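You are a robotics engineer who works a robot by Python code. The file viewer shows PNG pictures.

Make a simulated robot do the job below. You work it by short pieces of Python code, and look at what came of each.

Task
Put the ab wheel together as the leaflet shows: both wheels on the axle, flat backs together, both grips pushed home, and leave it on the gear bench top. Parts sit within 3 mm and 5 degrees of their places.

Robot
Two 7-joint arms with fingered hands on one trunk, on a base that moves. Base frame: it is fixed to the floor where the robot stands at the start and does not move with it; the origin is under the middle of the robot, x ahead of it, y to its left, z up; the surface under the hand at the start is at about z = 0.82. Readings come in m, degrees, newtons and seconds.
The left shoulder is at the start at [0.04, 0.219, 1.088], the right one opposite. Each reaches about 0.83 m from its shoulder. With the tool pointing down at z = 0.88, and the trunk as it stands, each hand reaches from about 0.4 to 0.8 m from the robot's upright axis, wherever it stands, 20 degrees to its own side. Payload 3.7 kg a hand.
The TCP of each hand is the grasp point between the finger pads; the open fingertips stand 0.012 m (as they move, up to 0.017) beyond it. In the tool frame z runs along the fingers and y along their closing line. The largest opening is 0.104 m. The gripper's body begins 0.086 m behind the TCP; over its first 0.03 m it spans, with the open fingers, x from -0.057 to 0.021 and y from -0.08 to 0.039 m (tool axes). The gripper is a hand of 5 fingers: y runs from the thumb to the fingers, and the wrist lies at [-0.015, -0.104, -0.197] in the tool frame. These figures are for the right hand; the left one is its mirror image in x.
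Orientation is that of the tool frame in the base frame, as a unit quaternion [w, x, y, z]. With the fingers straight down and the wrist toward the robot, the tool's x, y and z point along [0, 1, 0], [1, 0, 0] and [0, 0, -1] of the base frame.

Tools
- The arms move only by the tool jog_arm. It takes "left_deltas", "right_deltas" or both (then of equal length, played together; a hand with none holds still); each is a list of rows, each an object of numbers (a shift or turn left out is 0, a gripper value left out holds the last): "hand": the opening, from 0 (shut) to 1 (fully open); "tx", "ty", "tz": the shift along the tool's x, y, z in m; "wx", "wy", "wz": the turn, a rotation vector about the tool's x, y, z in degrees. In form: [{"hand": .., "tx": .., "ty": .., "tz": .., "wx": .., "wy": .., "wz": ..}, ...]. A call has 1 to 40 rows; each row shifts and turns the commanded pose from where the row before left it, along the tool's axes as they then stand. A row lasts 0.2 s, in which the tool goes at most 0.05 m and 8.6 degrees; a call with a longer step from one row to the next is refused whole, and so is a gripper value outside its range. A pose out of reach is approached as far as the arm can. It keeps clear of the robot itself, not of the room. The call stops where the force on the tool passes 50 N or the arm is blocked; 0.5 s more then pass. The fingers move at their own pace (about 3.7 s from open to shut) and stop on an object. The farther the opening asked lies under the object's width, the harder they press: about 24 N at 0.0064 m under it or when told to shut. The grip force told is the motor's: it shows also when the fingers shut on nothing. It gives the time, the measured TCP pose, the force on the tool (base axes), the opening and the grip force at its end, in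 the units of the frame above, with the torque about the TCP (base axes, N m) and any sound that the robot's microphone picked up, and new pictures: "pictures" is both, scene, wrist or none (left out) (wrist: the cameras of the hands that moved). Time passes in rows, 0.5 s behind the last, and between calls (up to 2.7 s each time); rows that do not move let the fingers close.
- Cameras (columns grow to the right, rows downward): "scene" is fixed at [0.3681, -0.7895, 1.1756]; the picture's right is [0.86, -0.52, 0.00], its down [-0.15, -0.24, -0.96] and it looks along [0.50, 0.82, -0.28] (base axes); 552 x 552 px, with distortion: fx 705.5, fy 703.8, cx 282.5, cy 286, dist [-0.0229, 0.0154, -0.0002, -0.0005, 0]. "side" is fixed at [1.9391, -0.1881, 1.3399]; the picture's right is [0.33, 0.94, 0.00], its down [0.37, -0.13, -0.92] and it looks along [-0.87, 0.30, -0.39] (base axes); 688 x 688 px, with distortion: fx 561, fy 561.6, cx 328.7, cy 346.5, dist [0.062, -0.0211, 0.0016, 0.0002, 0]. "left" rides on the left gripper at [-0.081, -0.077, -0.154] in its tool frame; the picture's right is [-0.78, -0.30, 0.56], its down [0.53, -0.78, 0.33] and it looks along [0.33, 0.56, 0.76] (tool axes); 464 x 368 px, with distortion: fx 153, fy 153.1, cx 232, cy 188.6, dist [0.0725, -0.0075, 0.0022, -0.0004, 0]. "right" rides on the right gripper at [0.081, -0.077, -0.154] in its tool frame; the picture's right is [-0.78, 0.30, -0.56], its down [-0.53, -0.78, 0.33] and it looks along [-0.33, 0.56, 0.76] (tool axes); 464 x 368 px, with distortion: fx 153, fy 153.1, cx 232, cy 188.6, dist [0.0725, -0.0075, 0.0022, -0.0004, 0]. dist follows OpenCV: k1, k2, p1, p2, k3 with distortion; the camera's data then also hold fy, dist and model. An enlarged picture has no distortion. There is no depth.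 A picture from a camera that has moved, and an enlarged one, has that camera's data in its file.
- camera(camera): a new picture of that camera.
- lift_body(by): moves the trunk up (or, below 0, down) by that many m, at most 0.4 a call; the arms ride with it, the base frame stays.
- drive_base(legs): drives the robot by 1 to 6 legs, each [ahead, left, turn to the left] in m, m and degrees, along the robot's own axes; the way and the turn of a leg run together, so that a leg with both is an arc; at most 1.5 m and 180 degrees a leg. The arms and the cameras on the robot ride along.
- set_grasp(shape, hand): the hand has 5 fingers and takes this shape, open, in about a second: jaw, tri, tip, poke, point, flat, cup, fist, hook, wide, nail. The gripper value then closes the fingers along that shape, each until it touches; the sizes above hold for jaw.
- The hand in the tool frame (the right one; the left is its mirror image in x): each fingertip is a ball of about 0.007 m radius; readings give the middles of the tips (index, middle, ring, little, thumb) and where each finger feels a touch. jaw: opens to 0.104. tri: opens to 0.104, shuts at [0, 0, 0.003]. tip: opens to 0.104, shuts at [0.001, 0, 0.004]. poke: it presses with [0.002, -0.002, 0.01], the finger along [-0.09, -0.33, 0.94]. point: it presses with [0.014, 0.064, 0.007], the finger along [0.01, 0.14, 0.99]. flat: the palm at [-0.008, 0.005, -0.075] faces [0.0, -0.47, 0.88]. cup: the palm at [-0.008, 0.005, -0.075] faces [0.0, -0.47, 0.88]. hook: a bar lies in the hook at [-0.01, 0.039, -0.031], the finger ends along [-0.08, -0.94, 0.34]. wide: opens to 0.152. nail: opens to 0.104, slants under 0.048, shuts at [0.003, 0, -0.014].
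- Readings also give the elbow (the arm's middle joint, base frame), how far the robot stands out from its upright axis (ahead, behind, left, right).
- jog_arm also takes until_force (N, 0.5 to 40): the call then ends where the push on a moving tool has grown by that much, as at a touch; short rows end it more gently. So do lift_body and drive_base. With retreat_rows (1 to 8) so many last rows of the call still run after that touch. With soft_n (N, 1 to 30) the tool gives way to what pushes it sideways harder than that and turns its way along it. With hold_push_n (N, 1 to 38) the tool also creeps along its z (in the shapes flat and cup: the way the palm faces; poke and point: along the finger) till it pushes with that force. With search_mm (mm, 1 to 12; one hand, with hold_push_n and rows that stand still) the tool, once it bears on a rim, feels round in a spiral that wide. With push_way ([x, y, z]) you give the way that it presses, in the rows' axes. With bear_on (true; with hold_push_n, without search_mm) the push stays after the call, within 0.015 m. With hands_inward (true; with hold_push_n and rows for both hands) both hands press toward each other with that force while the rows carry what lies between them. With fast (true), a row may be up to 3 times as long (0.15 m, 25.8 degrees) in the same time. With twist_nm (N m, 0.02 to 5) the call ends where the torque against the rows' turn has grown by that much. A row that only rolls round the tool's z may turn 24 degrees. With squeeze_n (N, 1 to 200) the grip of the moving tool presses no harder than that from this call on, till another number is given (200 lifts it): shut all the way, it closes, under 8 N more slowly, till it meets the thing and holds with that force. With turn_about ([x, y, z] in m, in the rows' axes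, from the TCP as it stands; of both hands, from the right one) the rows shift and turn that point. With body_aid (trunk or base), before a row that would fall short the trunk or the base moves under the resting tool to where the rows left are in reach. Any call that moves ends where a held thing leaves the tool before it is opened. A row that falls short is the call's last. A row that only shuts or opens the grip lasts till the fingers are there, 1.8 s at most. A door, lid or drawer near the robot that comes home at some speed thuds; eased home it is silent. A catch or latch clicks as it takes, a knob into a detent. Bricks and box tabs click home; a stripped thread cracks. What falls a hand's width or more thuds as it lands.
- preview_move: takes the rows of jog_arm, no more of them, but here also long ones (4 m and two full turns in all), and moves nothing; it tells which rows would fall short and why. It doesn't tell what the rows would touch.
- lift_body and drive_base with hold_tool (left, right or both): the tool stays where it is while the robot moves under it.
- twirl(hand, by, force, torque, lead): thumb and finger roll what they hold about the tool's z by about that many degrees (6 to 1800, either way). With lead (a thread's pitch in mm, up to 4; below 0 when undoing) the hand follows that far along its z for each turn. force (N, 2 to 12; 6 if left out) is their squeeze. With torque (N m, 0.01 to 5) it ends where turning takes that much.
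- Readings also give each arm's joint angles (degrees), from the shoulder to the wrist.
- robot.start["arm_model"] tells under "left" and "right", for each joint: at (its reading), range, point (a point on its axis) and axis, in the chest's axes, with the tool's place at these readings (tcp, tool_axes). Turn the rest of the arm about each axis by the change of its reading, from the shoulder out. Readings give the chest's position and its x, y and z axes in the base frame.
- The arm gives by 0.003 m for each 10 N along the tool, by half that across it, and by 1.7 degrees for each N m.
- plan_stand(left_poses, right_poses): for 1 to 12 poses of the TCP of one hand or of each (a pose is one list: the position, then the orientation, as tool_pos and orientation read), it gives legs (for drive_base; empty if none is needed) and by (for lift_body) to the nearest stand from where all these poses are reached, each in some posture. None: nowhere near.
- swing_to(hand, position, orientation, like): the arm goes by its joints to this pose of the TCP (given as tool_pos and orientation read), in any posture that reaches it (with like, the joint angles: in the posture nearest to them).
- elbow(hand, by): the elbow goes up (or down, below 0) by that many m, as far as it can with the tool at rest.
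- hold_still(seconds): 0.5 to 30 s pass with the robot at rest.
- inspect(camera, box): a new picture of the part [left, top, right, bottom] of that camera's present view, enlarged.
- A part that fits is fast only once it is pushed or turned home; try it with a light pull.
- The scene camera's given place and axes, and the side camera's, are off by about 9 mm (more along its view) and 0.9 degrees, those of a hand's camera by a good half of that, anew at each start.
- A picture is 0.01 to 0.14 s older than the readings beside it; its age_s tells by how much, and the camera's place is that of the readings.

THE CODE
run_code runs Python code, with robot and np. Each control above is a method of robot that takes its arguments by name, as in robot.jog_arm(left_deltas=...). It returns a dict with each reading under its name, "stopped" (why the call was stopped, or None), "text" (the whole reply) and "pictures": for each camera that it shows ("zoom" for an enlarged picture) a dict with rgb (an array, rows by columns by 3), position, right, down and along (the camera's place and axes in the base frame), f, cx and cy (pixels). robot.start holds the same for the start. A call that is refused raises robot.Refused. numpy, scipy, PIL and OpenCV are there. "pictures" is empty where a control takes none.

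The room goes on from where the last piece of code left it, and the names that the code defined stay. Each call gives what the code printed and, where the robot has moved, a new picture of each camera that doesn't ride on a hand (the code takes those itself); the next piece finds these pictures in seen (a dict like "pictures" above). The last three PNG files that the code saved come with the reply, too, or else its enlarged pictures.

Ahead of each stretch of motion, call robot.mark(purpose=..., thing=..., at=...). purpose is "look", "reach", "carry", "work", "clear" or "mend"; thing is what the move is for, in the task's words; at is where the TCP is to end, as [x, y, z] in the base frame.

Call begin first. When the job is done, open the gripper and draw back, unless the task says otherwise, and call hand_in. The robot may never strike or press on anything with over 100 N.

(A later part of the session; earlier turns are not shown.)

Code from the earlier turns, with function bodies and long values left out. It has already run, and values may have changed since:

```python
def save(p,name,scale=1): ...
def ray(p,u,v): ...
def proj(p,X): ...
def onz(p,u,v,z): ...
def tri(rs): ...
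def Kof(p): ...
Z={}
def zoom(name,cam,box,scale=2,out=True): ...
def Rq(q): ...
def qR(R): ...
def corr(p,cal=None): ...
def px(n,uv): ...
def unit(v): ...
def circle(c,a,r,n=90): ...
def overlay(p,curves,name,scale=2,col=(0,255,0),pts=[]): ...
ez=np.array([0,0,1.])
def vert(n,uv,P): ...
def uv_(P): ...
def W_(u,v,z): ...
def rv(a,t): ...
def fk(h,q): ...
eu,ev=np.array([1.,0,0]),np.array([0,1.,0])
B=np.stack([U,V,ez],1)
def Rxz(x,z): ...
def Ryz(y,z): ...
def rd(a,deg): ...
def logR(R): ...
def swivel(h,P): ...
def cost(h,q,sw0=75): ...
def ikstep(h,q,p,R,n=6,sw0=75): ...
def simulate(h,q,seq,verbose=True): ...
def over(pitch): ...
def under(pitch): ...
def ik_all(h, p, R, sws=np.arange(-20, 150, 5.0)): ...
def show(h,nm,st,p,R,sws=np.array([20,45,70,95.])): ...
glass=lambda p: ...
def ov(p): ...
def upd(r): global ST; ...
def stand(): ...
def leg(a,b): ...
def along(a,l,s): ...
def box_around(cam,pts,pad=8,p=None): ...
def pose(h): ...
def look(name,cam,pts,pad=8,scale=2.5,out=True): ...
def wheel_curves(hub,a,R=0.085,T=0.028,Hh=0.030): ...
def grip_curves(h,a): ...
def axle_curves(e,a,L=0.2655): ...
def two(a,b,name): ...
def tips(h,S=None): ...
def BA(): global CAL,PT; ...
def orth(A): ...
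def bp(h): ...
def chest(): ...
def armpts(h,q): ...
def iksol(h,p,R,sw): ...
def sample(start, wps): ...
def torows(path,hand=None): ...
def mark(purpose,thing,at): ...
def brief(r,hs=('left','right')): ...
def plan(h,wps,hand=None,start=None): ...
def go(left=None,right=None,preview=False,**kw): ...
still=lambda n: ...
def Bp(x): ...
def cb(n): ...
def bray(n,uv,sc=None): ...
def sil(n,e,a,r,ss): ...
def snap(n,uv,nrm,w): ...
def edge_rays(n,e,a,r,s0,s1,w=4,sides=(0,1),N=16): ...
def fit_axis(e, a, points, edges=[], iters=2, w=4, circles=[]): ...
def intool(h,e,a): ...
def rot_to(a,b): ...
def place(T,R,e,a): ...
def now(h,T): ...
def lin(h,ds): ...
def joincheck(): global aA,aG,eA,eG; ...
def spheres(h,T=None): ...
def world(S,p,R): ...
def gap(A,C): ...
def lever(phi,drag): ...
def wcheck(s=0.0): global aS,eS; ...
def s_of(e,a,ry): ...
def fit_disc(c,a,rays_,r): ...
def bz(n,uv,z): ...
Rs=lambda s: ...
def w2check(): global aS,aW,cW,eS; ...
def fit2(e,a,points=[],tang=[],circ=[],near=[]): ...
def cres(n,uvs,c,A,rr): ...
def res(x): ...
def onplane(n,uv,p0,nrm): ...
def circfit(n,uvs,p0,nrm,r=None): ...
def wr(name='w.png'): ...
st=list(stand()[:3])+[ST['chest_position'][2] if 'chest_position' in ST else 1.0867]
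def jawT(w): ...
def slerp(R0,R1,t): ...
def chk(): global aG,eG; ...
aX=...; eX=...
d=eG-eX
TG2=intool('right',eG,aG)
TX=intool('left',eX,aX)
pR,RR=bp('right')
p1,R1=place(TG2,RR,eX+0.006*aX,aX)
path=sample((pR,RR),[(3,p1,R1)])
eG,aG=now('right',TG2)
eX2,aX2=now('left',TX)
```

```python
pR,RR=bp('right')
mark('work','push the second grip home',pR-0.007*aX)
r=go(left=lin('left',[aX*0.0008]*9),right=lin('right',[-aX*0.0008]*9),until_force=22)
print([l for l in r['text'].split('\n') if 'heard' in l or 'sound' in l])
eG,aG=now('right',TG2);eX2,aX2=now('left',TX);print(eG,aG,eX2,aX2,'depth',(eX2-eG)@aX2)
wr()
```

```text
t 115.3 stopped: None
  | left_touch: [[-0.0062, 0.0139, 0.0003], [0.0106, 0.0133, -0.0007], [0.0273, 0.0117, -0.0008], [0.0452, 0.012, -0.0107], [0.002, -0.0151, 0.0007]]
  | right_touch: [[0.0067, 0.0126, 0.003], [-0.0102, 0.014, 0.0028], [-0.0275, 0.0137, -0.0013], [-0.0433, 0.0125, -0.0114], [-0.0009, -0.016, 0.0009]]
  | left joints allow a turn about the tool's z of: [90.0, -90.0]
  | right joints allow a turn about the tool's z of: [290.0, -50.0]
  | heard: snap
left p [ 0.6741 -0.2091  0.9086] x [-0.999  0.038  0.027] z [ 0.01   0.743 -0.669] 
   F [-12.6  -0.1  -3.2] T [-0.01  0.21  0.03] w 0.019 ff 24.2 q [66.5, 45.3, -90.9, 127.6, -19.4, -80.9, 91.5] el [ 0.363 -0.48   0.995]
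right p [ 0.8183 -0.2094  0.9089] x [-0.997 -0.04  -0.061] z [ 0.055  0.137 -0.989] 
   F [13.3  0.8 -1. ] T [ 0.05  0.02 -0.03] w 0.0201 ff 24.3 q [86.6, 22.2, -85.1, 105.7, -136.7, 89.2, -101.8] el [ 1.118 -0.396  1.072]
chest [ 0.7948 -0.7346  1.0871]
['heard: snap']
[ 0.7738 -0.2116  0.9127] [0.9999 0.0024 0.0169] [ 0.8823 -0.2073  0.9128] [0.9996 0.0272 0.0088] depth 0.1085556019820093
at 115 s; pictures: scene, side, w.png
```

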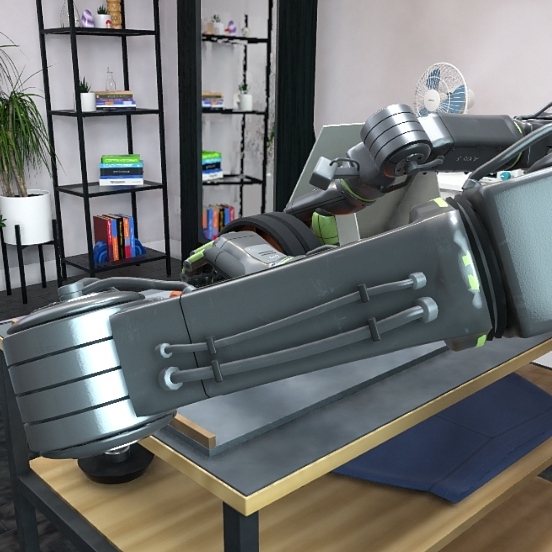

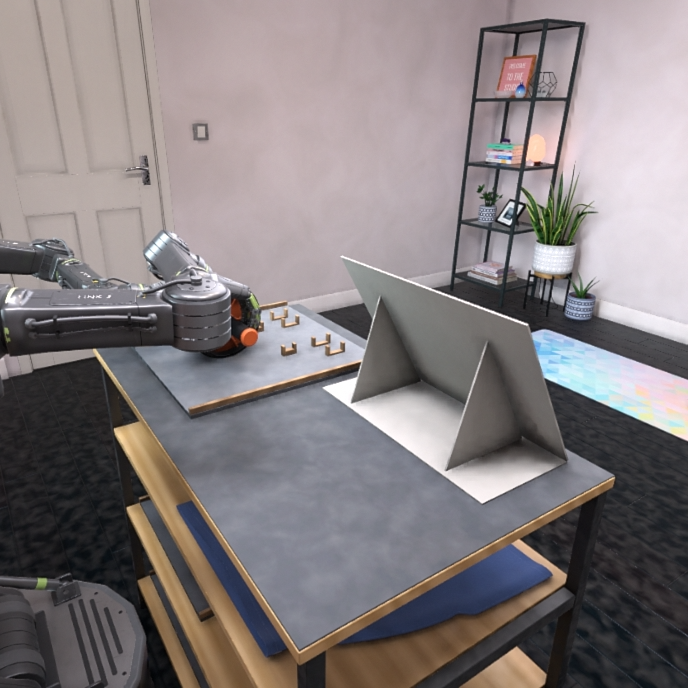

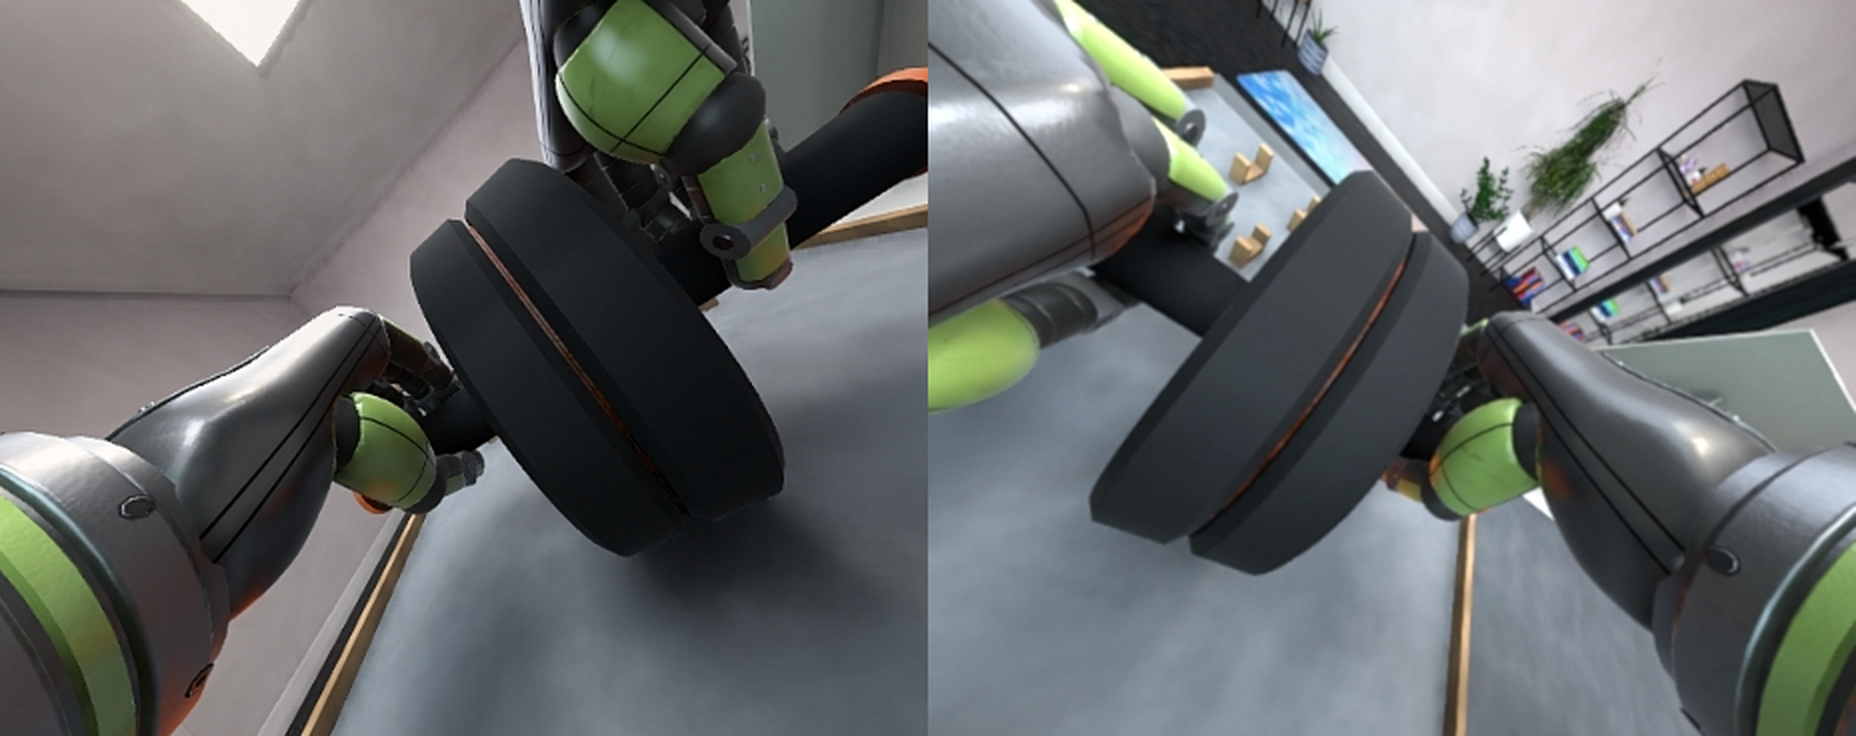

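```python
pR,RR=bp('right')
mark('work','light pull to check that both grips hold',pR+0.005*aX)
r=go(left=lin('left',[-aX*0.0022]*5)+still(2),right=lin('right',[aX*0.0022]*5)+still(2))
eG,aG=now('right',TG2);eX2,aX2=now('left',TX);print(eG,aG,eX2,aX2,'depth',(eX2-eG)@aX2)
print(r['stands out'],r['trunk travel left (down, up)'],stand())
```

```text
t 117.2 stopped: None
  | left_mean force: [4.21, 1.54, -4.84]
  | left_touch: [[-0.0067, 0.0137, -0.0002], [0.0108, 0.0126, 0.0], [0.0271, 0.0107, -0.0013], [0.0422, 0.0121, -0.0117], [-0.0002, -0.0142, -0.0007]]
  | right_mean force: [-3.64, -1.23, -1.28]
  | right_touch: [[0.0076, 0.013, 0.0028], [-0.0111, 0.0128, 0.0036], [-0.0272, 0.013, -0.0009], [-0.0421, 0.011, -0.0108], [0.0008, -0.0155, 0.0006]]
  | left joints allow a turn about the tool's z of: [90.0, -100.0]
  | right joints allow a turn about the tool's z of: [300.0, -50.0]
left p [ 0.6722 -0.2106  0.9094] x [-0.998  0.058  0.022] z [ 0.028  0.74  -0.672] 
   F [ 4.7  0.3 -4.1] T [-0.02  0.27 -0.07] w 0.019 ff 24.2 q [66.2, 46.7, -90.7, 128.2, -19.6, -78.8, 91.7] el [ 0.361 -0.487  0.994]
right p [ 0.8215 -0.2119  0.9097] x [-0.997 -0.055 -0.056] z [ 0.048  0.138 -0.989] 
   F [-4.3 -0.4 -1. ] T [ 0.03 -0.02  0.15] w 0.0199 ff 23.9 q [86.7, 23.5, -85.1, 107.0, -136.5, 88.4, -102.2] el [ 1.123 -0.399  1.073]
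chest [ 0.7948 -0.7344  1.0871]
[ 0.7771 -0.2148  0.9138] [0.9998 0.0173 0.0112] [ 0.8803 -0.2131  0.9145] [0.9999 0.0069 0.0131] depth 0.10326342526493973
[0.577, 0.386, 0.499, 0.385] [-0.325, 0.146] [ 0.795  -0.7365 90.3229]
at 117 s; pictures: scene, side
```

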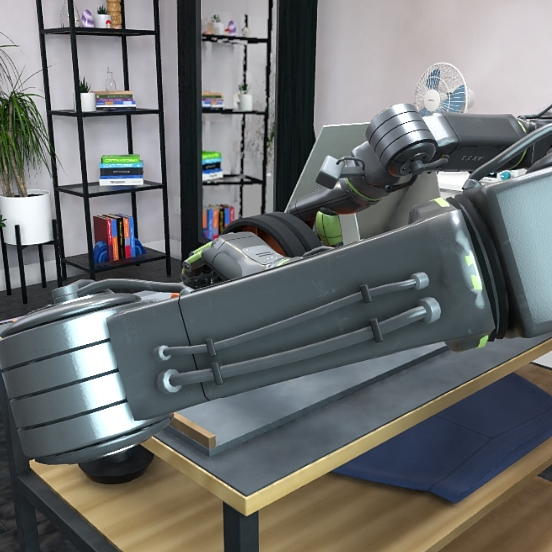

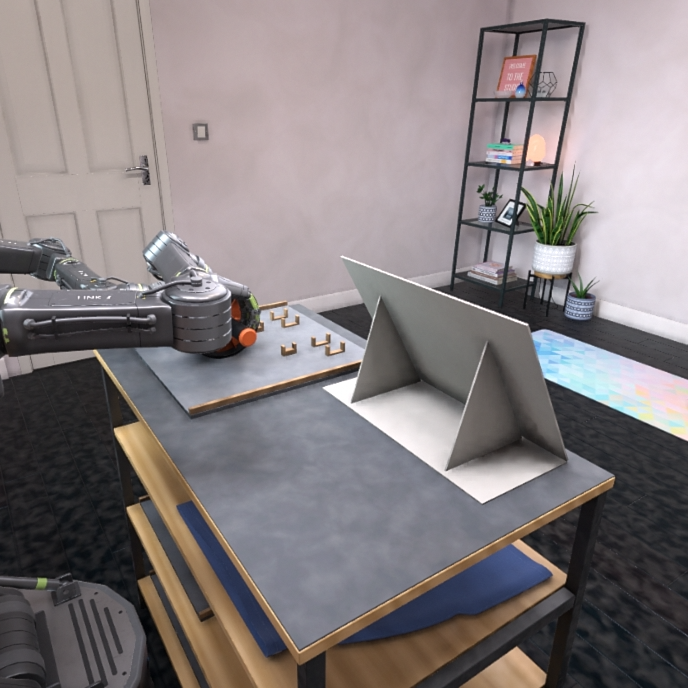

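```python
pR,RR=bp('right');pL,RL=bp('left')
def carry(D,n=22):
    D=np.array(D)
    def w(p,R,sg):
        e=sg*0.0025*aX
        return [(3,p+e+[0.006,0,0.026],R),(7,p+e+[D[0]*.2,D[1]*.2,0.042],R),(n-7,p+e+[D[0]*.8,D[1]*.8,0.038],R),(n-3,p+e+[D[0]-0.004,D[1],0.013],R),(n,p+e+D,R)]
    return plan('left',w(pL,RL,1)),plan('right',w(pR,RR,-1))
for D in ([0.375,-0.02,-0.005],[0.33,-0.01,-0.005]):
    a_,b_=carry(D);go(left=a_,right=b_,preview=True)
    show('left','end',st,pL+D,RL);show('right','end',st,pR+D,RR)
show('left','mid',st,pL+[0.18,-0.01,0.04],RL)
show('left','now',st,pL,RL)
print([j['range'] for j in robot.start['arm_model']['left']['joints']] if 'joints' in robot.start['arm_model']['left'] else robot.start['arm_model']['left'].keys())
```

```text
left hand would fall short: row 18, 19, 20, 21 (row 18: joint 2 at its end (1 is at the shoulder); short by 0.008 m and 0.0 degrees; no clear posture reaches the last pose from here; it does with the base -0.071 m ahead and -0.071 to the left; it does with the tool turned by [12.0, -5.0, -8.0] degrees about the base axes; with body_aid the robot looks for a place from which the rows are in reach)
left fingertips at the last pose, as now bent (base frame): [[1.074, 0.042, 0.915], [1.058, 0.038, 0.914], [1.043, 0.032, 0.917], [1.029, 0.019, 0.926], [1.074, 0.016, 0.888]]
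right fingertips at the last pose, as now bent (base frame): [[1.207, 0.071, 0.903], [1.224, 0.076, 0.904], [1.239, 0.081, 0.909], [1.254, 0.081, 0.921], [1.224, 0.036, 0.899]]
left end wrist [ 1.02 -0.45  0.96]
    sw 20.0 [ 36 -31 -63  68 -57 -72  66] m -8 [ 123   72 -114] m -8 [ 0.75 -0.54  0.88]
    sw 45.0 [ 50 -26 -77  68 -39 -83  76] m -3 [ 141   83 -104] m -3 [ 0.73 -0.48  0.92]
    sw 70.0 [ 65 -25 -92  68 -19 -90  89] m -2 [161  90 -91] m -2 [ 0.73 -0.45  0.97]
    sw 95.0 [  80  -27 -106   68    2  -92  103] m -4 [-178   92  -77] m -14 [ 0.74 -0.43  1.03]
right end wrist [ 1.21 -0.36  1.09]
    sw 20.0 [ 29  33  15 109  35 -97  -6] m 18 [-145   97  174] m -2 [ 1.19 -0.55  0.87]
    sw 45.0 [ 25  52   2 109  49 -83  10] m 32 [-131   83 -170] m 2 [ 1.26 -0.6   0.92]
    sw 70.0 [ 31  72 -20 109  59 -66  22] m 35 [-121   66 -158] m 14 [ 1.31 -0.62  1.01]
    sw 95.0 [ 115   81 -118  109   67  -47   34] m 29 [-113   47 -146] m 26 [ 1.32 -0.63  1.11]
every row is in reach
left fingertips at the last pose, as now bent (base frame): [[1.028, 0.041, 0.914], [1.011, 0.037, 0.914], [0.996, 0.031, 0.917], [0.983, 0.018, 0.925], [1.027, 0.015, 0.888]]
right fingertips at the last pose, as now bent (base frame): [[1.161, 0.07, 0.903], [1.178, 0.075, 0.904], [1.193, 0.08, 0.909], [1.208, 0.08, 0.921], [1.178, 0.035, 0.899]]
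left end wrist [ 0.98 -0.44  0.96]
    sw 20.0 [ 34 -24 -61  79 -54 -72  61] m -1 [ 126   72 -119] m -1 [ 0.72 -0.53  0.86]
    sw 45.0 [ 49 -18 -76  79 -38 -84  73] m 5 [ 142   84 -107] m 5 [ 0.69 -0.47  0.9 ]
    sw 70.0 [ 65 -16 -91  79 -19 -92  87] m 7 [161  92 -93] m 3 [ 0.68 -0.43  0.96]
    sw 95.0 [  81  -19 -106   79    0  -94  104] m 4 [-180   94  -76] m -16 [ 0.69 -0.41  1.03]
right end wrist [ 1.16 -0.35  1.09]
    sw 20.0 [ 31  29   9 111  31 -99  -1] m 16 [-149   99  179] m -7 [ 1.17 -0.54  0.86]
    sw 45.0 [ 30  49  -6 111  44 -86  16] m 29 [-136   86 -164] m 8 [ 1.25 -0.57  0.92]
    sw 70.0 [ 43  68 -33 111  54 -69  30] m 33 [-126   69 -150] m 22 [ 1.3 -0.6  1. ]
    sw 95.0 [ 106   76 -109  111   61  -51   43] m 33 [-119   51 -137] m 33 [ 1.32 -0.6   1.11]
left mid wrist [ 0.83 -0.44  1.01]
    sw 20.0 [ 30  -5 -51 112 -41 -75  42] m 18 [ 139   75 -138] m 18 [ 0.62 -0.53  0.82]
    sw 45.0 [ 47   5 -66 112 -31 -87  60] m 28 [ 149   87 -120] m 15 [ 0.56 -0.46  0.88]
    sw 70.0 [ 66  10 -84 112 -17 -96  79] m 19 [ 163   96 -101] m 1 [ 0.54 -0.41  0.96]
    sw 95.0 [  86    9 -103  112   -1 -100  101] m 15 [179 100 -79] m -15 [ 0.54 -0.39  1.06]
left now wrist [ 0.65 -0.43  0.97]
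    sw 20.0 [ 13  14 -25 127 -20 -56  31] m 17 [ 160   56 -149] m 4 [ 0.5  -0.61  0.79]
    sw 45.0 [ 26  32 -44 127 -23 -65  56] m 17 [ 157   65 -124] m 7 [ 0.42 -0.57  0.85]
    sw 70.0 [ 49  44 -71 127 -21 -73  79] m 17 [ 159   73 -101] m 5 [ 0.37 -0.51  0.93]
    sw 95.0 [  79   45 -105  127  -17  -81  101] m 17 [163  81 -79] m 1 [ 0.36 -0.47  1.04]
dict_keys(['at', 'range', 'point', 'axis', 'slides', 'tcp', 'tool_axes'])
at 117 s; pictures: scene, side
```

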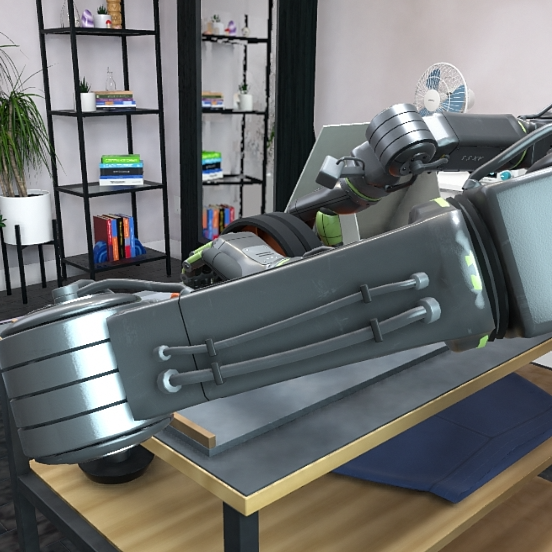

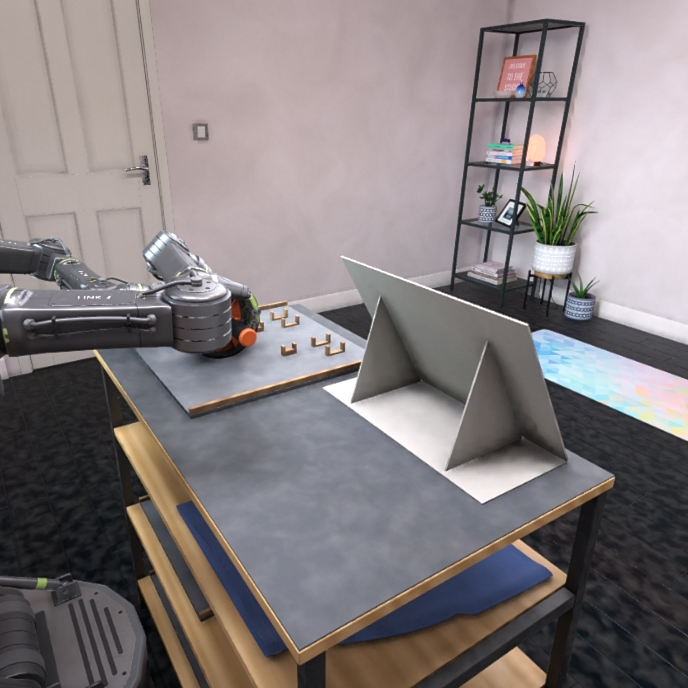

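```python
cM=(eX2-0.134*aX2+eG-0.031*aG)/2;print(cM)
def carry2(c1,yaw,n=24):
    c1=np.array(c1);D=c1-cM;I3=np.eye(3)
    P=sample((cM,I3),[(3,cM+[0.006,0,0.026],I3),(7,cM+[D[0]*.18,D[1]*.05,0.042],rd(ez,yaw*.18)),(n-7,cM+[D[0]*.82,D[1]*.75,0.038],rd(ez,yaw*.82)),(n-3,cM+[D[0]-0.004,D[1],0.013],rd(ez,yaw)),(n,c1,rd(ez,yaw))])
    out=[]
    for p,R,sg in ((pL,RL,1),(pR,RR,-1)):
        out.append([(c+Q_@(p-cM+sg*0.0025*aX*min(1,i/2)),Q_@R) for i,(c,Q_) in enumerate(P)])
    return out,P
for c1,yaw in (([1.12,-0.245,cM[2]-0.005],-14),):
    (PL,PR),PC=carry2(c1,yaw);go(left=torows(PL),right=torows(PR),preview=True)
    show('left','end',st,*PL[-1]);show('right','end',st,*PR[-1])
print(np.array([c for c,_ in PC]).round(3))
```

```text
[ 0.7462 -0.2147  0.9131]
every row is in reach
left fingertips at the last pose, as now bent (base frame): [[1.078, 0.048, 0.915], [1.061, 0.048, 0.914], [1.045, 0.046, 0.917], [1.028, 0.037, 0.926], [1.071, 0.023, 0.888]]
right fingertips at the last pose, as now bent (base frame): [[1.215, 0.045, 0.903], [1.233, 0.046, 0.904], [1.249, 0.047, 0.909], [1.263, 0.044, 0.922], [1.223, 0.008, 0.899]]
left end wrist [ 0.97 -0.43  0.96]
    sw 20.0 [ 35 -24 -60  78 -46 -59  57] m -1 [ 134   59 -123] m -1 [ 0.72 -0.53  0.86]
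    sw 45.0 [ 50 -18 -75  78 -33 -69  71] m 5 [ 147   69 -109] m 5 [ 0.69 -0.47  0.9 ]
    sw 70.0 [ 65 -16 -90  78 -19 -76  86] m 7 [161  76 -94] m 3 [ 0.68 -0.43  0.96]
    sw 95.0 [  81  -18 -106   78   -3  -79  102] m 5 [177  79 -78] m -13 [ 0.69 -0.41  1.03]
right end wrist [ 1.17 -0.39  1.09]
    sw 20.0 [  25   31   14  118   24 -103    7] m 12 [-156  103 -173] m -1 [ 1.18 -0.56  0.85]
    sw 45.0 [ 21  51   3 118  38 -92  26] m 23 [-142   92 -154] m 18 [ 1.26 -0.61  0.91]
    sw 70.0 [ 26  71 -16 118  48 -77  42] m 26 [-132   77 -138] m 26 [ 1.31 -0.63  1.  ]
    sw 95.0 [ 120   82 -123  118   54  -59   57] m 24 [-126   59 -123] m 24 [ 1.33 -0.64  1.11]
[[ 0.746 -0.215  0.913]
 [ 0.746 -0.215  0.918]
 [ 0.748 -0.215  0.926]
 [ 0.75  -0.215  0.935]
 [ 0.755 -0.215  0.941]
 [ 0.767 -0.215  0.947]
 [ 0.786 -0.215  0.952]
 [ 0.807 -0.216  0.955]
 [ 0.827 -0.217  0.955]
 [ 0.851 -0.218  0.955]
 [ 0.877 -0.22   0.955]
 [ 0.904 -0.222  0.955]
 [ 0.933 -0.225  0.954]
 [ 0.961 -0.228  0.954]
 [ 0.989 -0.231  0.953]
 [ 1.015 -0.233  0.952]
 [ 1.039 -0.236  0.952]
 [ 1.06  -0.238  0.95 ]
 [ 1.081 -0.241  0.945]
 [ 1.101 -0.243  0.937]
 [ 1.114 -0.245  0.929]
 [ 1.117 -0.245  0.922]
 [ 1.119 -0.245  0.916]
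 [ 1.12  -0.245  0.911]
 [ 1.12  -0.245  0.908]]
at 117 s; pictures: scene, side
```

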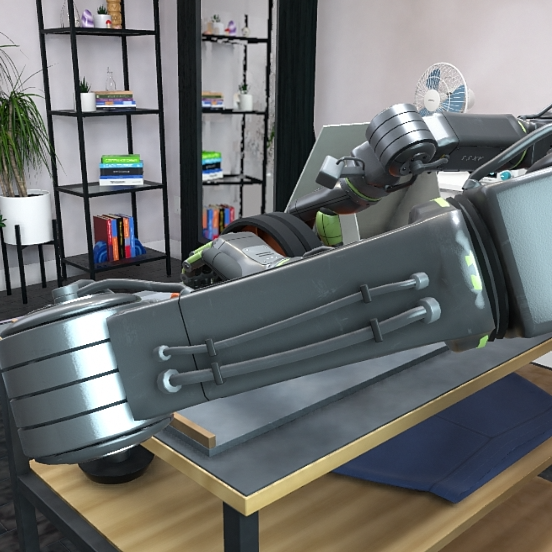

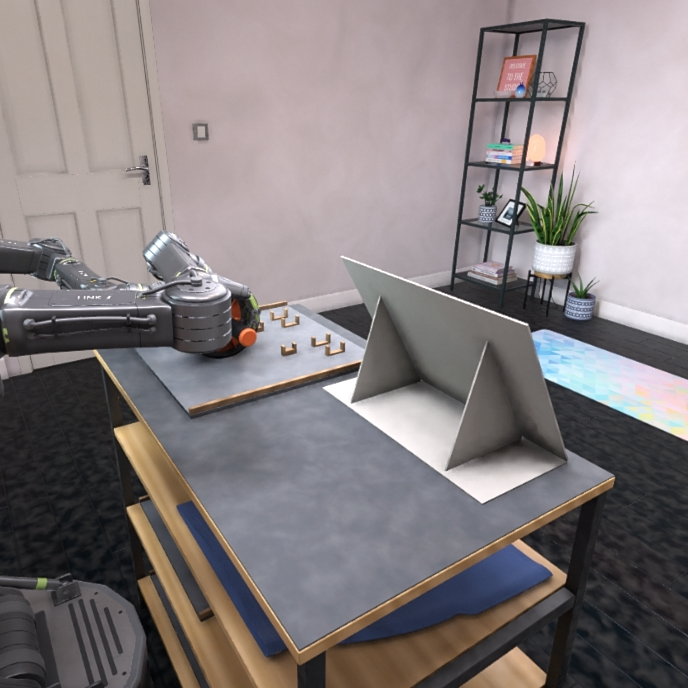

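```python
(PL,PR),PC=carry2([1.115,-0.230,cM[2]-0.005],-18)
pv=go(left=torows(PL),right=torows(PR),preview=True)
if 'every row is in reach' in pv['text']:
    mark('carry','ab wheel onto the gear bench top',PR[-1][0]-0.005*ez)
    r=go(left=torows(PL),right=torows(PR))
    eG,aG=now('right',TG2);eX2,aX2=now('left',TX);print(eG-0.031*aG,aG,eX2-0.134*aX2,aX2,'depth',(eX2-eG)@aX2)
    wr()
```

```text
every row is in reach
left fingertips at the last pose, as now bent (base frame): [[1.071, 0.066, 0.915], [1.054, 0.067, 0.914], [1.038, 0.066, 0.917], [1.021, 0.058, 0.926], [1.062, 0.041, 0.888]]
right fingertips at the last pose, as now bent (base frame): [[1.208, 0.054, 0.903], [1.226, 0.054, 0.904], [1.242, 0.054, 0.909], [1.256, 0.05, 0.922], [1.213, 0.016, 0.899]]
t 122.5 stopped: None
  | left_touch: [[-0.0062, 0.0139, 0.0001], [0.0111, 0.0122, 0.0003], [0.0281, 0.0119, -0.0006], [0.0428, 0.0117, -0.0122], [0.0001, -0.0161, -0.0002]]
  | right_touch: [[0.0037, 0.0129, 0.0035], [-0.0108, 0.0134, 0.0028], [-0.0263, 0.0133, -0.0008], [-0.0438, 0.0107, -0.0107], [-0.0004, -0.0162, 0.0012]]
  | left joints allow a turn about the tool's z of: [100.0, -20.0]
  | right joints allow a turn about the tool's z of: [310.0, -30.0]
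left p [ 1.0486 -0.2004  0.9047] x [-0.934  0.356  0.023] z [ 0.249  0.698 -0.672] 
   F [ 2.1 -0.2 -4.8] T [ 0.07  0.19 -0.14] w 0.0184 ff 23.9 q [69.7, -12.2, -92.8, 78.6, -15.3, -70.8, 89.5] el [ 0.663 -0.411  0.979]
right p [ 1.1887 -0.2515  0.9044] x [-0.964  0.26  -0.056] z [ 0.089  0.114 -0.99 ] 
   F [-2.8  0.6 -2.1] T [ 0.   -0.08  0.15] w 0.0203 ff 23.9 q [80.4, 79.8, -79.1, 118.7, -130.4, 69.1, -120.5] el [ 1.325 -0.622  1.077]
chest [ 0.7997 -0.7351  1.0865]
[ 1.116  -0.2311  0.9081] [ 0.9549 -0.2968  0.0118] [ 1.1183 -0.226   0.908 ] [ 0.9556 -0.2943  0.0126] depth 0.10371066583992407
at 122 s; pictures: scene, side, w.png
```

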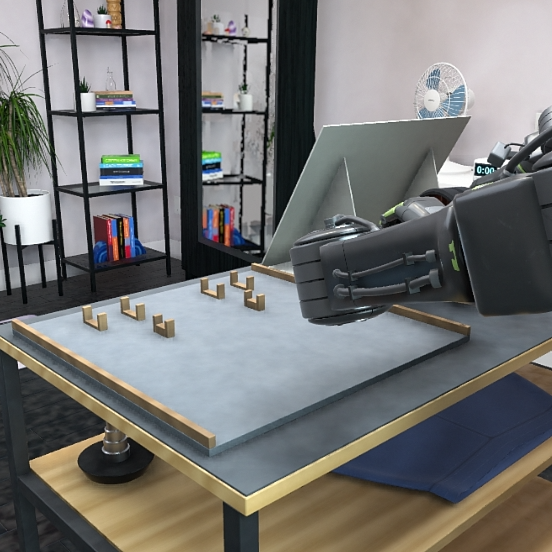

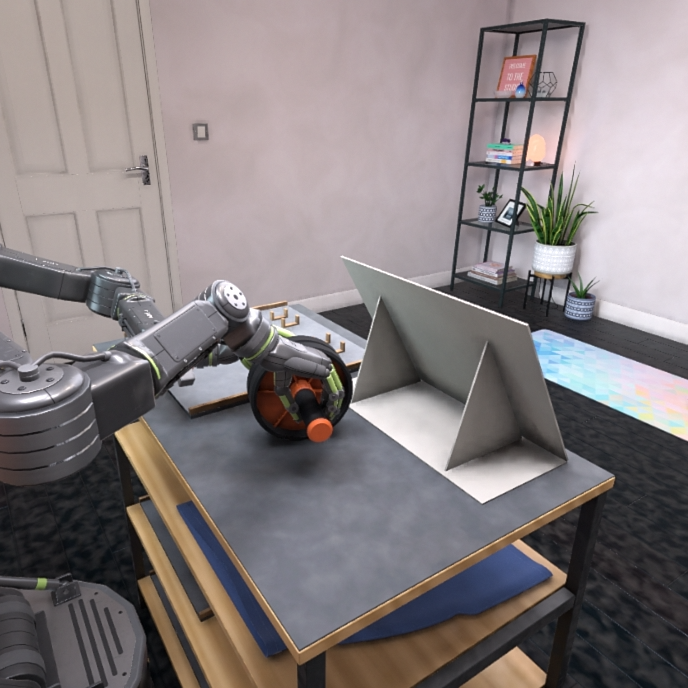

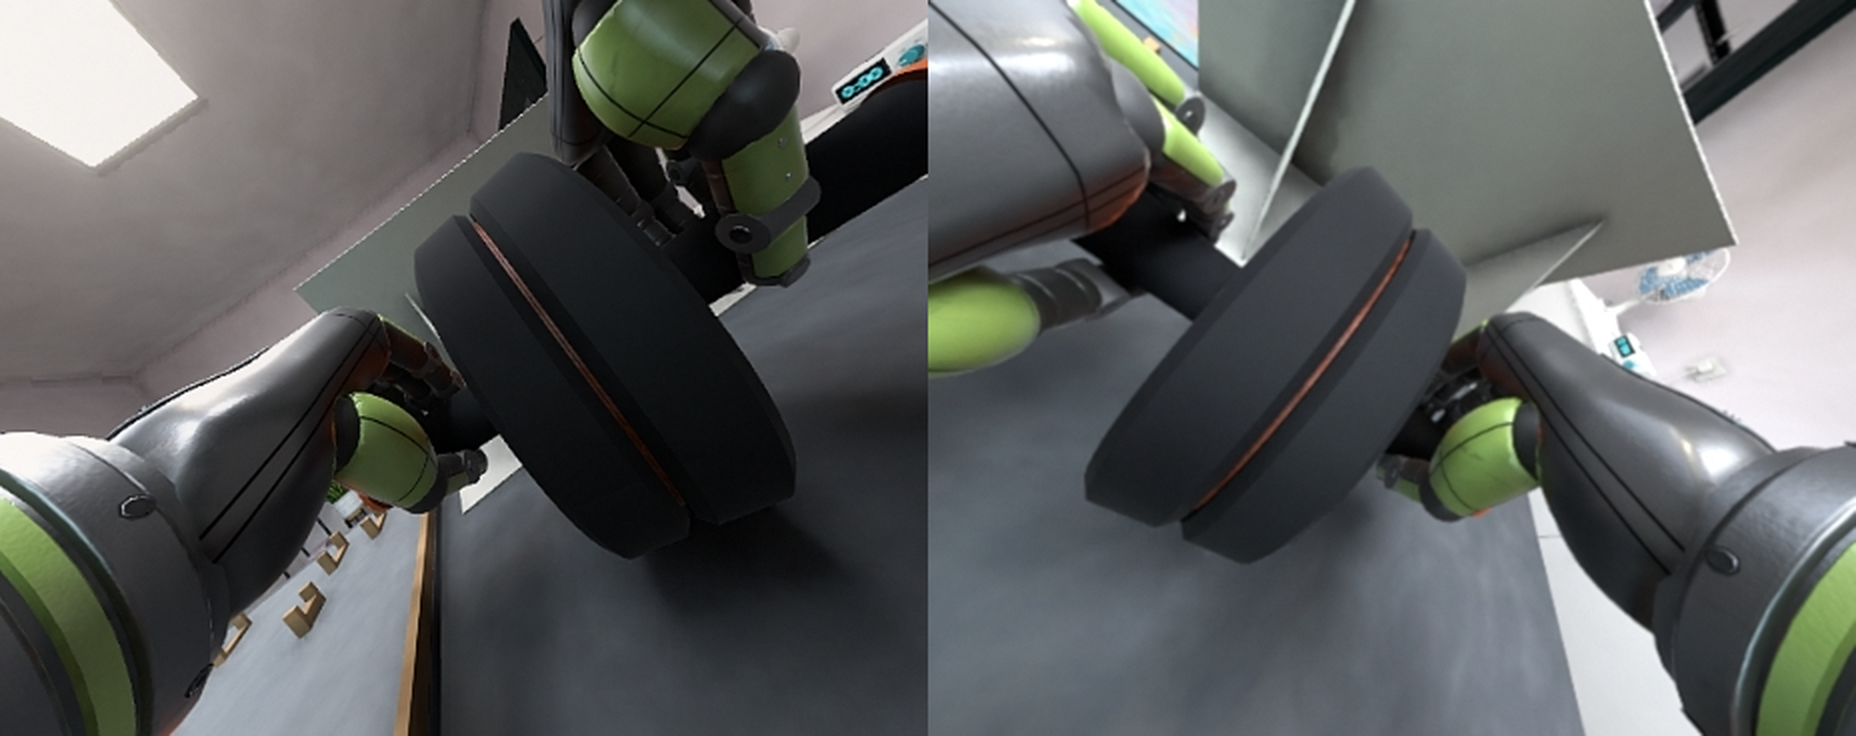

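```python
aN=unit(aG+aX2)
r=go(left=lin('left',[(-0.006*ez+0.0013*aN)/4]*4)+still(2),right=lin('right',[(-0.0066*ez-0.0013*aN)/4]*4)+still(2))
eG,aG=now('right',TG2);eX2,aX2=now('left',TX);print(eG-0.031*aG,aG,eX2-0.134*aX2,aX2)
```

```text
t 123.9 stopped: None
  | left_mean force: [1.65, -0.13, -2.46]
  | left_touch: [[-0.0055, 0.0137, -0.0005], [0.0112, 0.0117, 0.0007], [0.0272, 0.0124, -0.0015], [0.043, 0.0129, -0.0117], [-0.0003, -0.0157, -0.0001]]
  | right_mean force: [-1.66, 0.23, 0.24]
  | right_touch: [[0.0043, 0.013, 0.0033], [-0.0108, 0.0117, 0.003], [-0.0268, 0.0131, -0.0011], [-0.043, 0.0108, -0.0105], [0.0005, -0.0156, 0.0009]]
  | left joints allow a turn about the tool's z of: [100.0, -20.0]
  | right joints allow a turn about the tool's z of: [310.0, -30.0]
left p [ 1.0485 -0.1996  0.9006] x [-0.935  0.354  0.024] z [ 0.248  0.699 -0.671] 
   F [ 1.7 -1.  -3.3] T [ 0.07  0.24 -0.16] w 0.0185 ff 24.0 q [69.1, -12.3, -93.1, 77.9, -16.0, -70.4, 90.0] el [ 0.664 -0.41   0.978]
right p [ 1.1879 -0.2508  0.8998] x [-0.964  0.261 -0.057] z [ 0.09   0.116 -0.989] 
   F [-1.4  0.5  1.3] T [ 0.03 -0.02  0.09] w 0.0196 ff 23.8 q [79.6, 79.6, -79.5, 118.5, -131.3, 68.4, -119.9] el [ 1.323 -0.62   1.077]
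chest [ 0.7993 -0.7356  1.0865]
[ 1.1152 -0.2304  0.9034] [ 0.9548 -0.2971  0.0125] [ 1.1183 -0.2251  0.9039] [ 0.9561 -0.2928  0.0113]
at 124 s; pictures: scene, side
```

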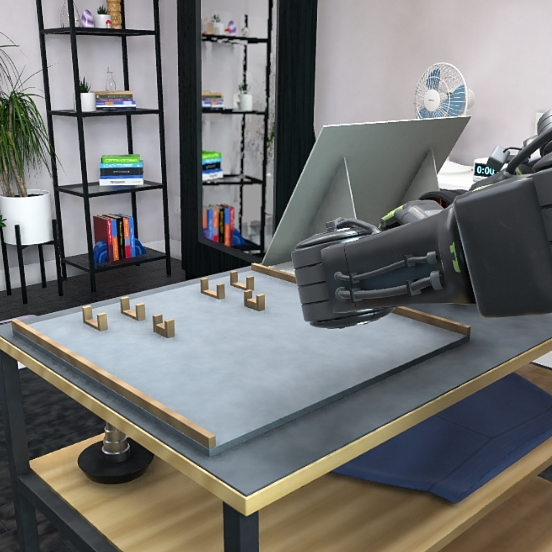

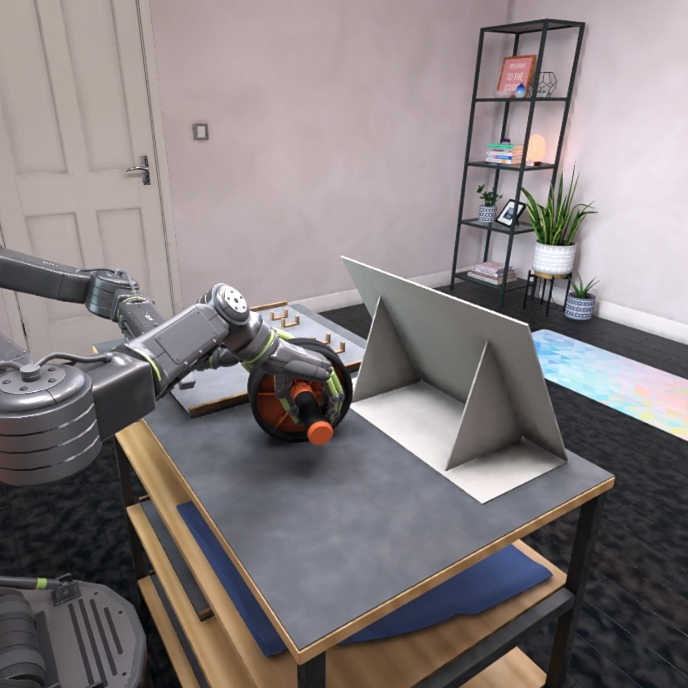

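```python
pR,RR=bp('right');pL,RL=bp('left')
cM=(eX2-0.134*aX2+eG-0.031*aG)/2;aN=unit(aG+aX2)
ASM=np.array([[*(cM+aN*s),0.019 if abs(s)>0.125 else 0.016] for s in np.arange(-0.135,0.136,0.005)]+[[*(cM+aN*s+0.078*(np.cos(t)*np.cross(ez,aN)+np.sin(t)*ez)),0.008] for s in (0.021,-0.021,0) for t in np.linspace(0,6.28,70)])
SRw=world(spheres('right'),pR,RR)
SLo=spheres('left',jawT(0.55)*[-1,1,1])
wL=[(4,pL-0.045*RL[:,2]-0.008*aN,RL),(8,pL-0.085*RL[:,2]-0.08*eu,rd(ez,3)@RL),(14,pL+[-0.25,-0.06,0.10],rd(ez,8)@RL)]
g=np.array([[gap(world(SLo,p,R),ASM),gap(world(SLo,p,R),SRw)] for p,R in sample((pL,RL),wL)]);print(g.round(3).T)
pv=go(left=plan('left',wL),preview=True)
if g[:,0].min()>0.003 and g[:,1].min()>0.02 and 'every row is in reach' in pv['text']:
    mark('clear','ab wheel, first grip',wL[-1][1])
    r=go(left=[{'hand':0.55}]+plan('left',wL))
    if r['stopped'] is None:
        mark('clear','ab wheel, second grip',pR)
        r=go(right=[{'hand':0.52}])
        look('e1','side',Bp([cM+[0,0.1,0.1],cM+[0,-0.1,-0.09],cM+0.15*aN,cM-0.15*aN]),8,1.5)
```

```text
[[0.011 0.009 0.009 0.013 0.022 0.034 0.045 0.058 0.072 0.088 0.109 0.133 0.159 0.182 0.194]
 [0.068 0.065 0.057 0.049 0.044 0.043 0.051 0.07  0.092 0.116 0.141 0.163 0.183 0.2   0.21 ]]
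every row is in reach
left fingertips at the last pose, as now bent (base frame): [[0.841, -0.051, 1.007], [0.824, -0.051, 1.008], [0.808, -0.054, 1.011], [0.792, -0.064, 1.02], [0.835, -0.075, 0.982]]
t 129.0 stopped: None
  | right_touch: [[0.0057, 0.0134, 0.0035], [-0.0113, 0.0117, 0.0033], [-0.0274, 0.0132, -0.0009], [-0.0431, 0.0114, -0.0103], [-0.0002, -0.0163, 0.0015]]
  | left joints allow a turn about the tool's z of: [100.0, -60.0]
left p [ 0.7958 -0.2606  0.9984] x [-0.975  0.223  0.019] z [ 0.153  0.725 -0.672] 
   F [0.2 0.8 0. ] T [-0.02  0.03  0.06] w 0.0574 ff 0.1 q [74.4, 27.8, -83.4, 133.6, -5.7, -92.1, 80.3] el [ 0.448 -0.418  1.012]
right p [ 1.1879 -0.2517  0.9002] x [-0.963  0.264 -0.055] z [ 0.088  0.115 -0.99 ] 
   F [-0.2 -0.7  1.3] T [-0.04 -0.03  0.02] w 0.0194 ff 24.4 q [79.5, 79.7, -79.6, 118.2, -131.3, 68.1, -119.9] el [ 1.323 -0.62   1.077]
chest [ 0.7965 -0.7369  1.0878]
t 130.4 stopped: None
  | left_mean force: [0.06, 0.24, -0.14]
  | right_mean force: [0.01, -0.13, 0.36]
  | right joints allow a turn about the tool's z of: [310.0, -30.0]
left p [ 0.7959 -0.2606  0.9985] x [-0.975  0.223  0.019] z [ 0.153  0.725 -0.672] 
   F [-0.2  0.5  0.1] T [ 0.03 -0.01 -0.02] w 0.0574 ff 0.1 q [74.4, 27.8, -83.4, 133.7, -5.7, -92.1, 80.3] el [ 0.448 -0.418  1.012]
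right p [ 1.188  -0.2516  0.8997] x [-0.963  0.264 -0.055] z [ 0.087  0.114 -0.99 ] 
   F [ 0.4  0.1 -0.8] T [-0.01  0.01 -0.02] w 0.0537 ff 0.0 q [79.4, 79.6, -79.6, 118.2, -131.3, 68.1, -119.8] el [ 1.323 -0.62   1.077]
chest [ 0.7968 -0.7367  1.0878]
e1 2618.4 477.5 151.4 (688, 688, 3)
at 130 s; pictures: scene, side, e1.png
```

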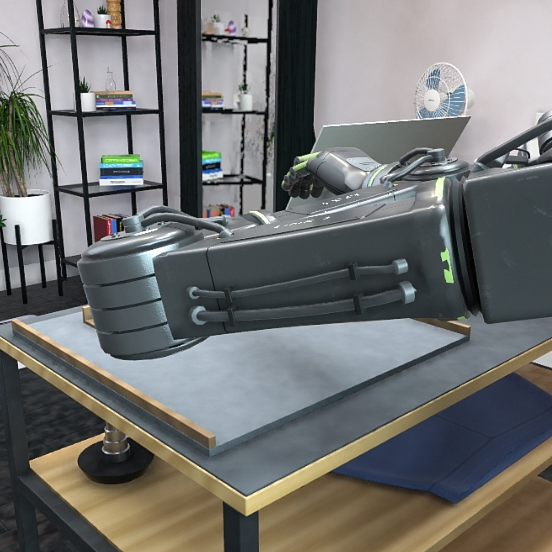

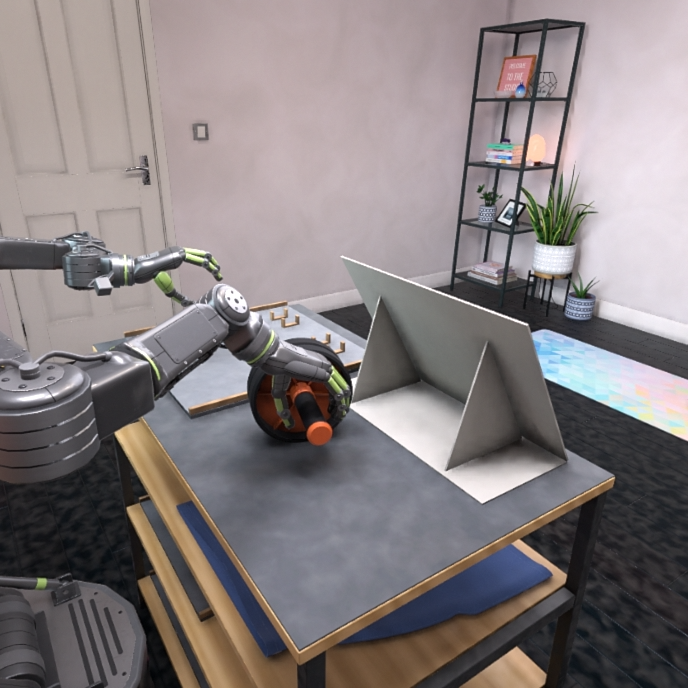

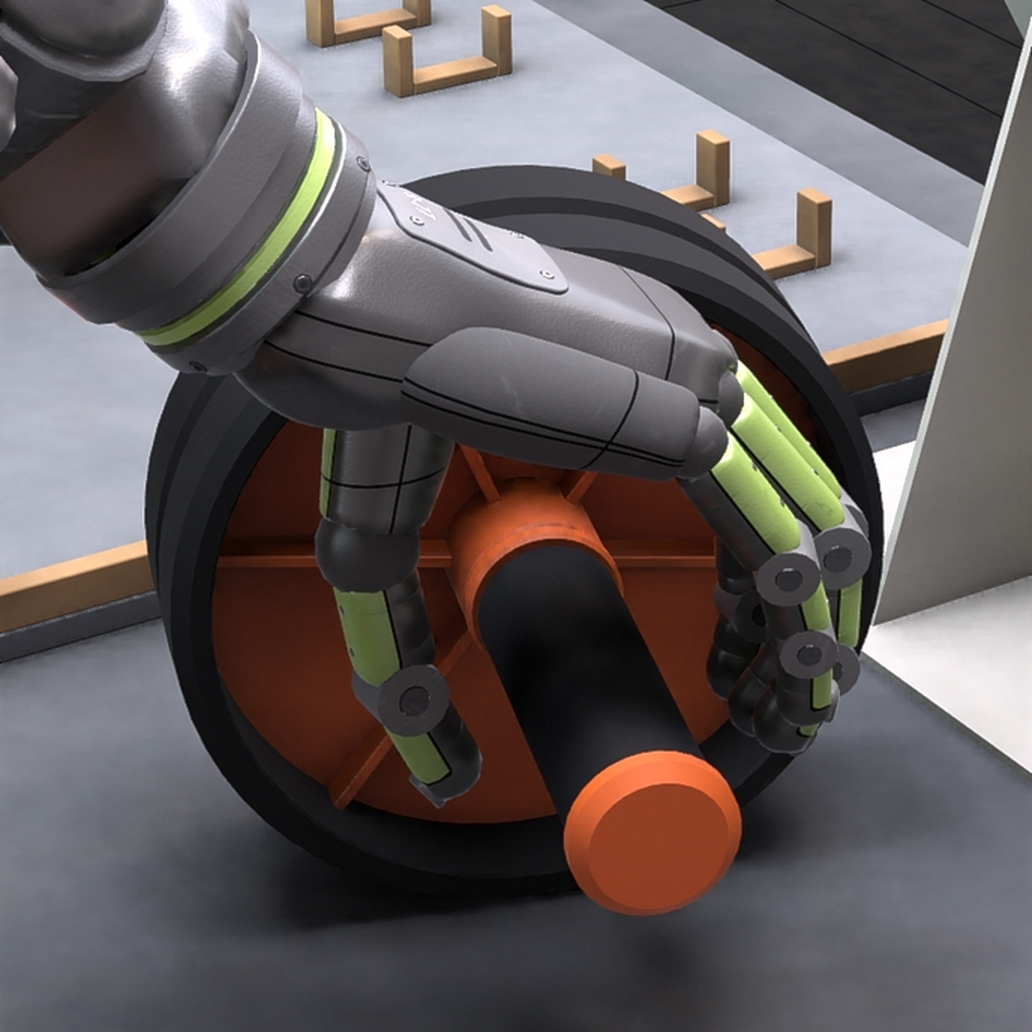

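```python
look('e2','side',Bp([cM+[0,0.1,0.1],cM+[0,-0.1,-0.09],cM+0.15*aN,cM-0.15*aN]),8,1.5,out=False)
def capc(n):
    a=Z[n]['rgb'].astype(float);m=(a[...,0]>1.5*a[...,1])&(a[...,0]>130);m[:495]=0;m[:,:340]=0;m[:,530:]=0
    y,x=np.nonzero(m);return x.mean().round(2),y.mean().round(2),len(x)
print(capc('e1'),capc('e2'))
pR,RR=bp('right');SRo=spheres('right')
wR=[(4,pR-0.045*RR[:,2]+0.008*aN,RR),(11,pR+[0.085,0.0,0.13],RR)]
print(np.array([gap(world(SRo,p,R),ASM) for p,R in sample((pR,RR),wR)]).round(3))
pv=go(right=plan('right',wR),preview=True)
print(robot.camera(camera='right').get('time_s'))
```

```text
e2 2618.4 477.5 151.4 (688, 688, 3)
(np.float64(435.43), np.float64(551.53), 9276) (np.float64(435.42), np.float64(551.54), 9275)
[0.008 0.007 0.007 0.012 0.022 0.034 0.045 0.054 0.063 0.075 0.086 0.093]
every row is in reach
right fingertips at the last pose, as now bent (base frame): [[1.29, 0.091, 1.029], [1.307, 0.091, 1.03], [1.324, 0.091, 1.035], [1.337, 0.09, 1.048], [1.295, 0.022, 1.021]]
None
at 130 s; pictures: scene, side, 516_zoom.png
```

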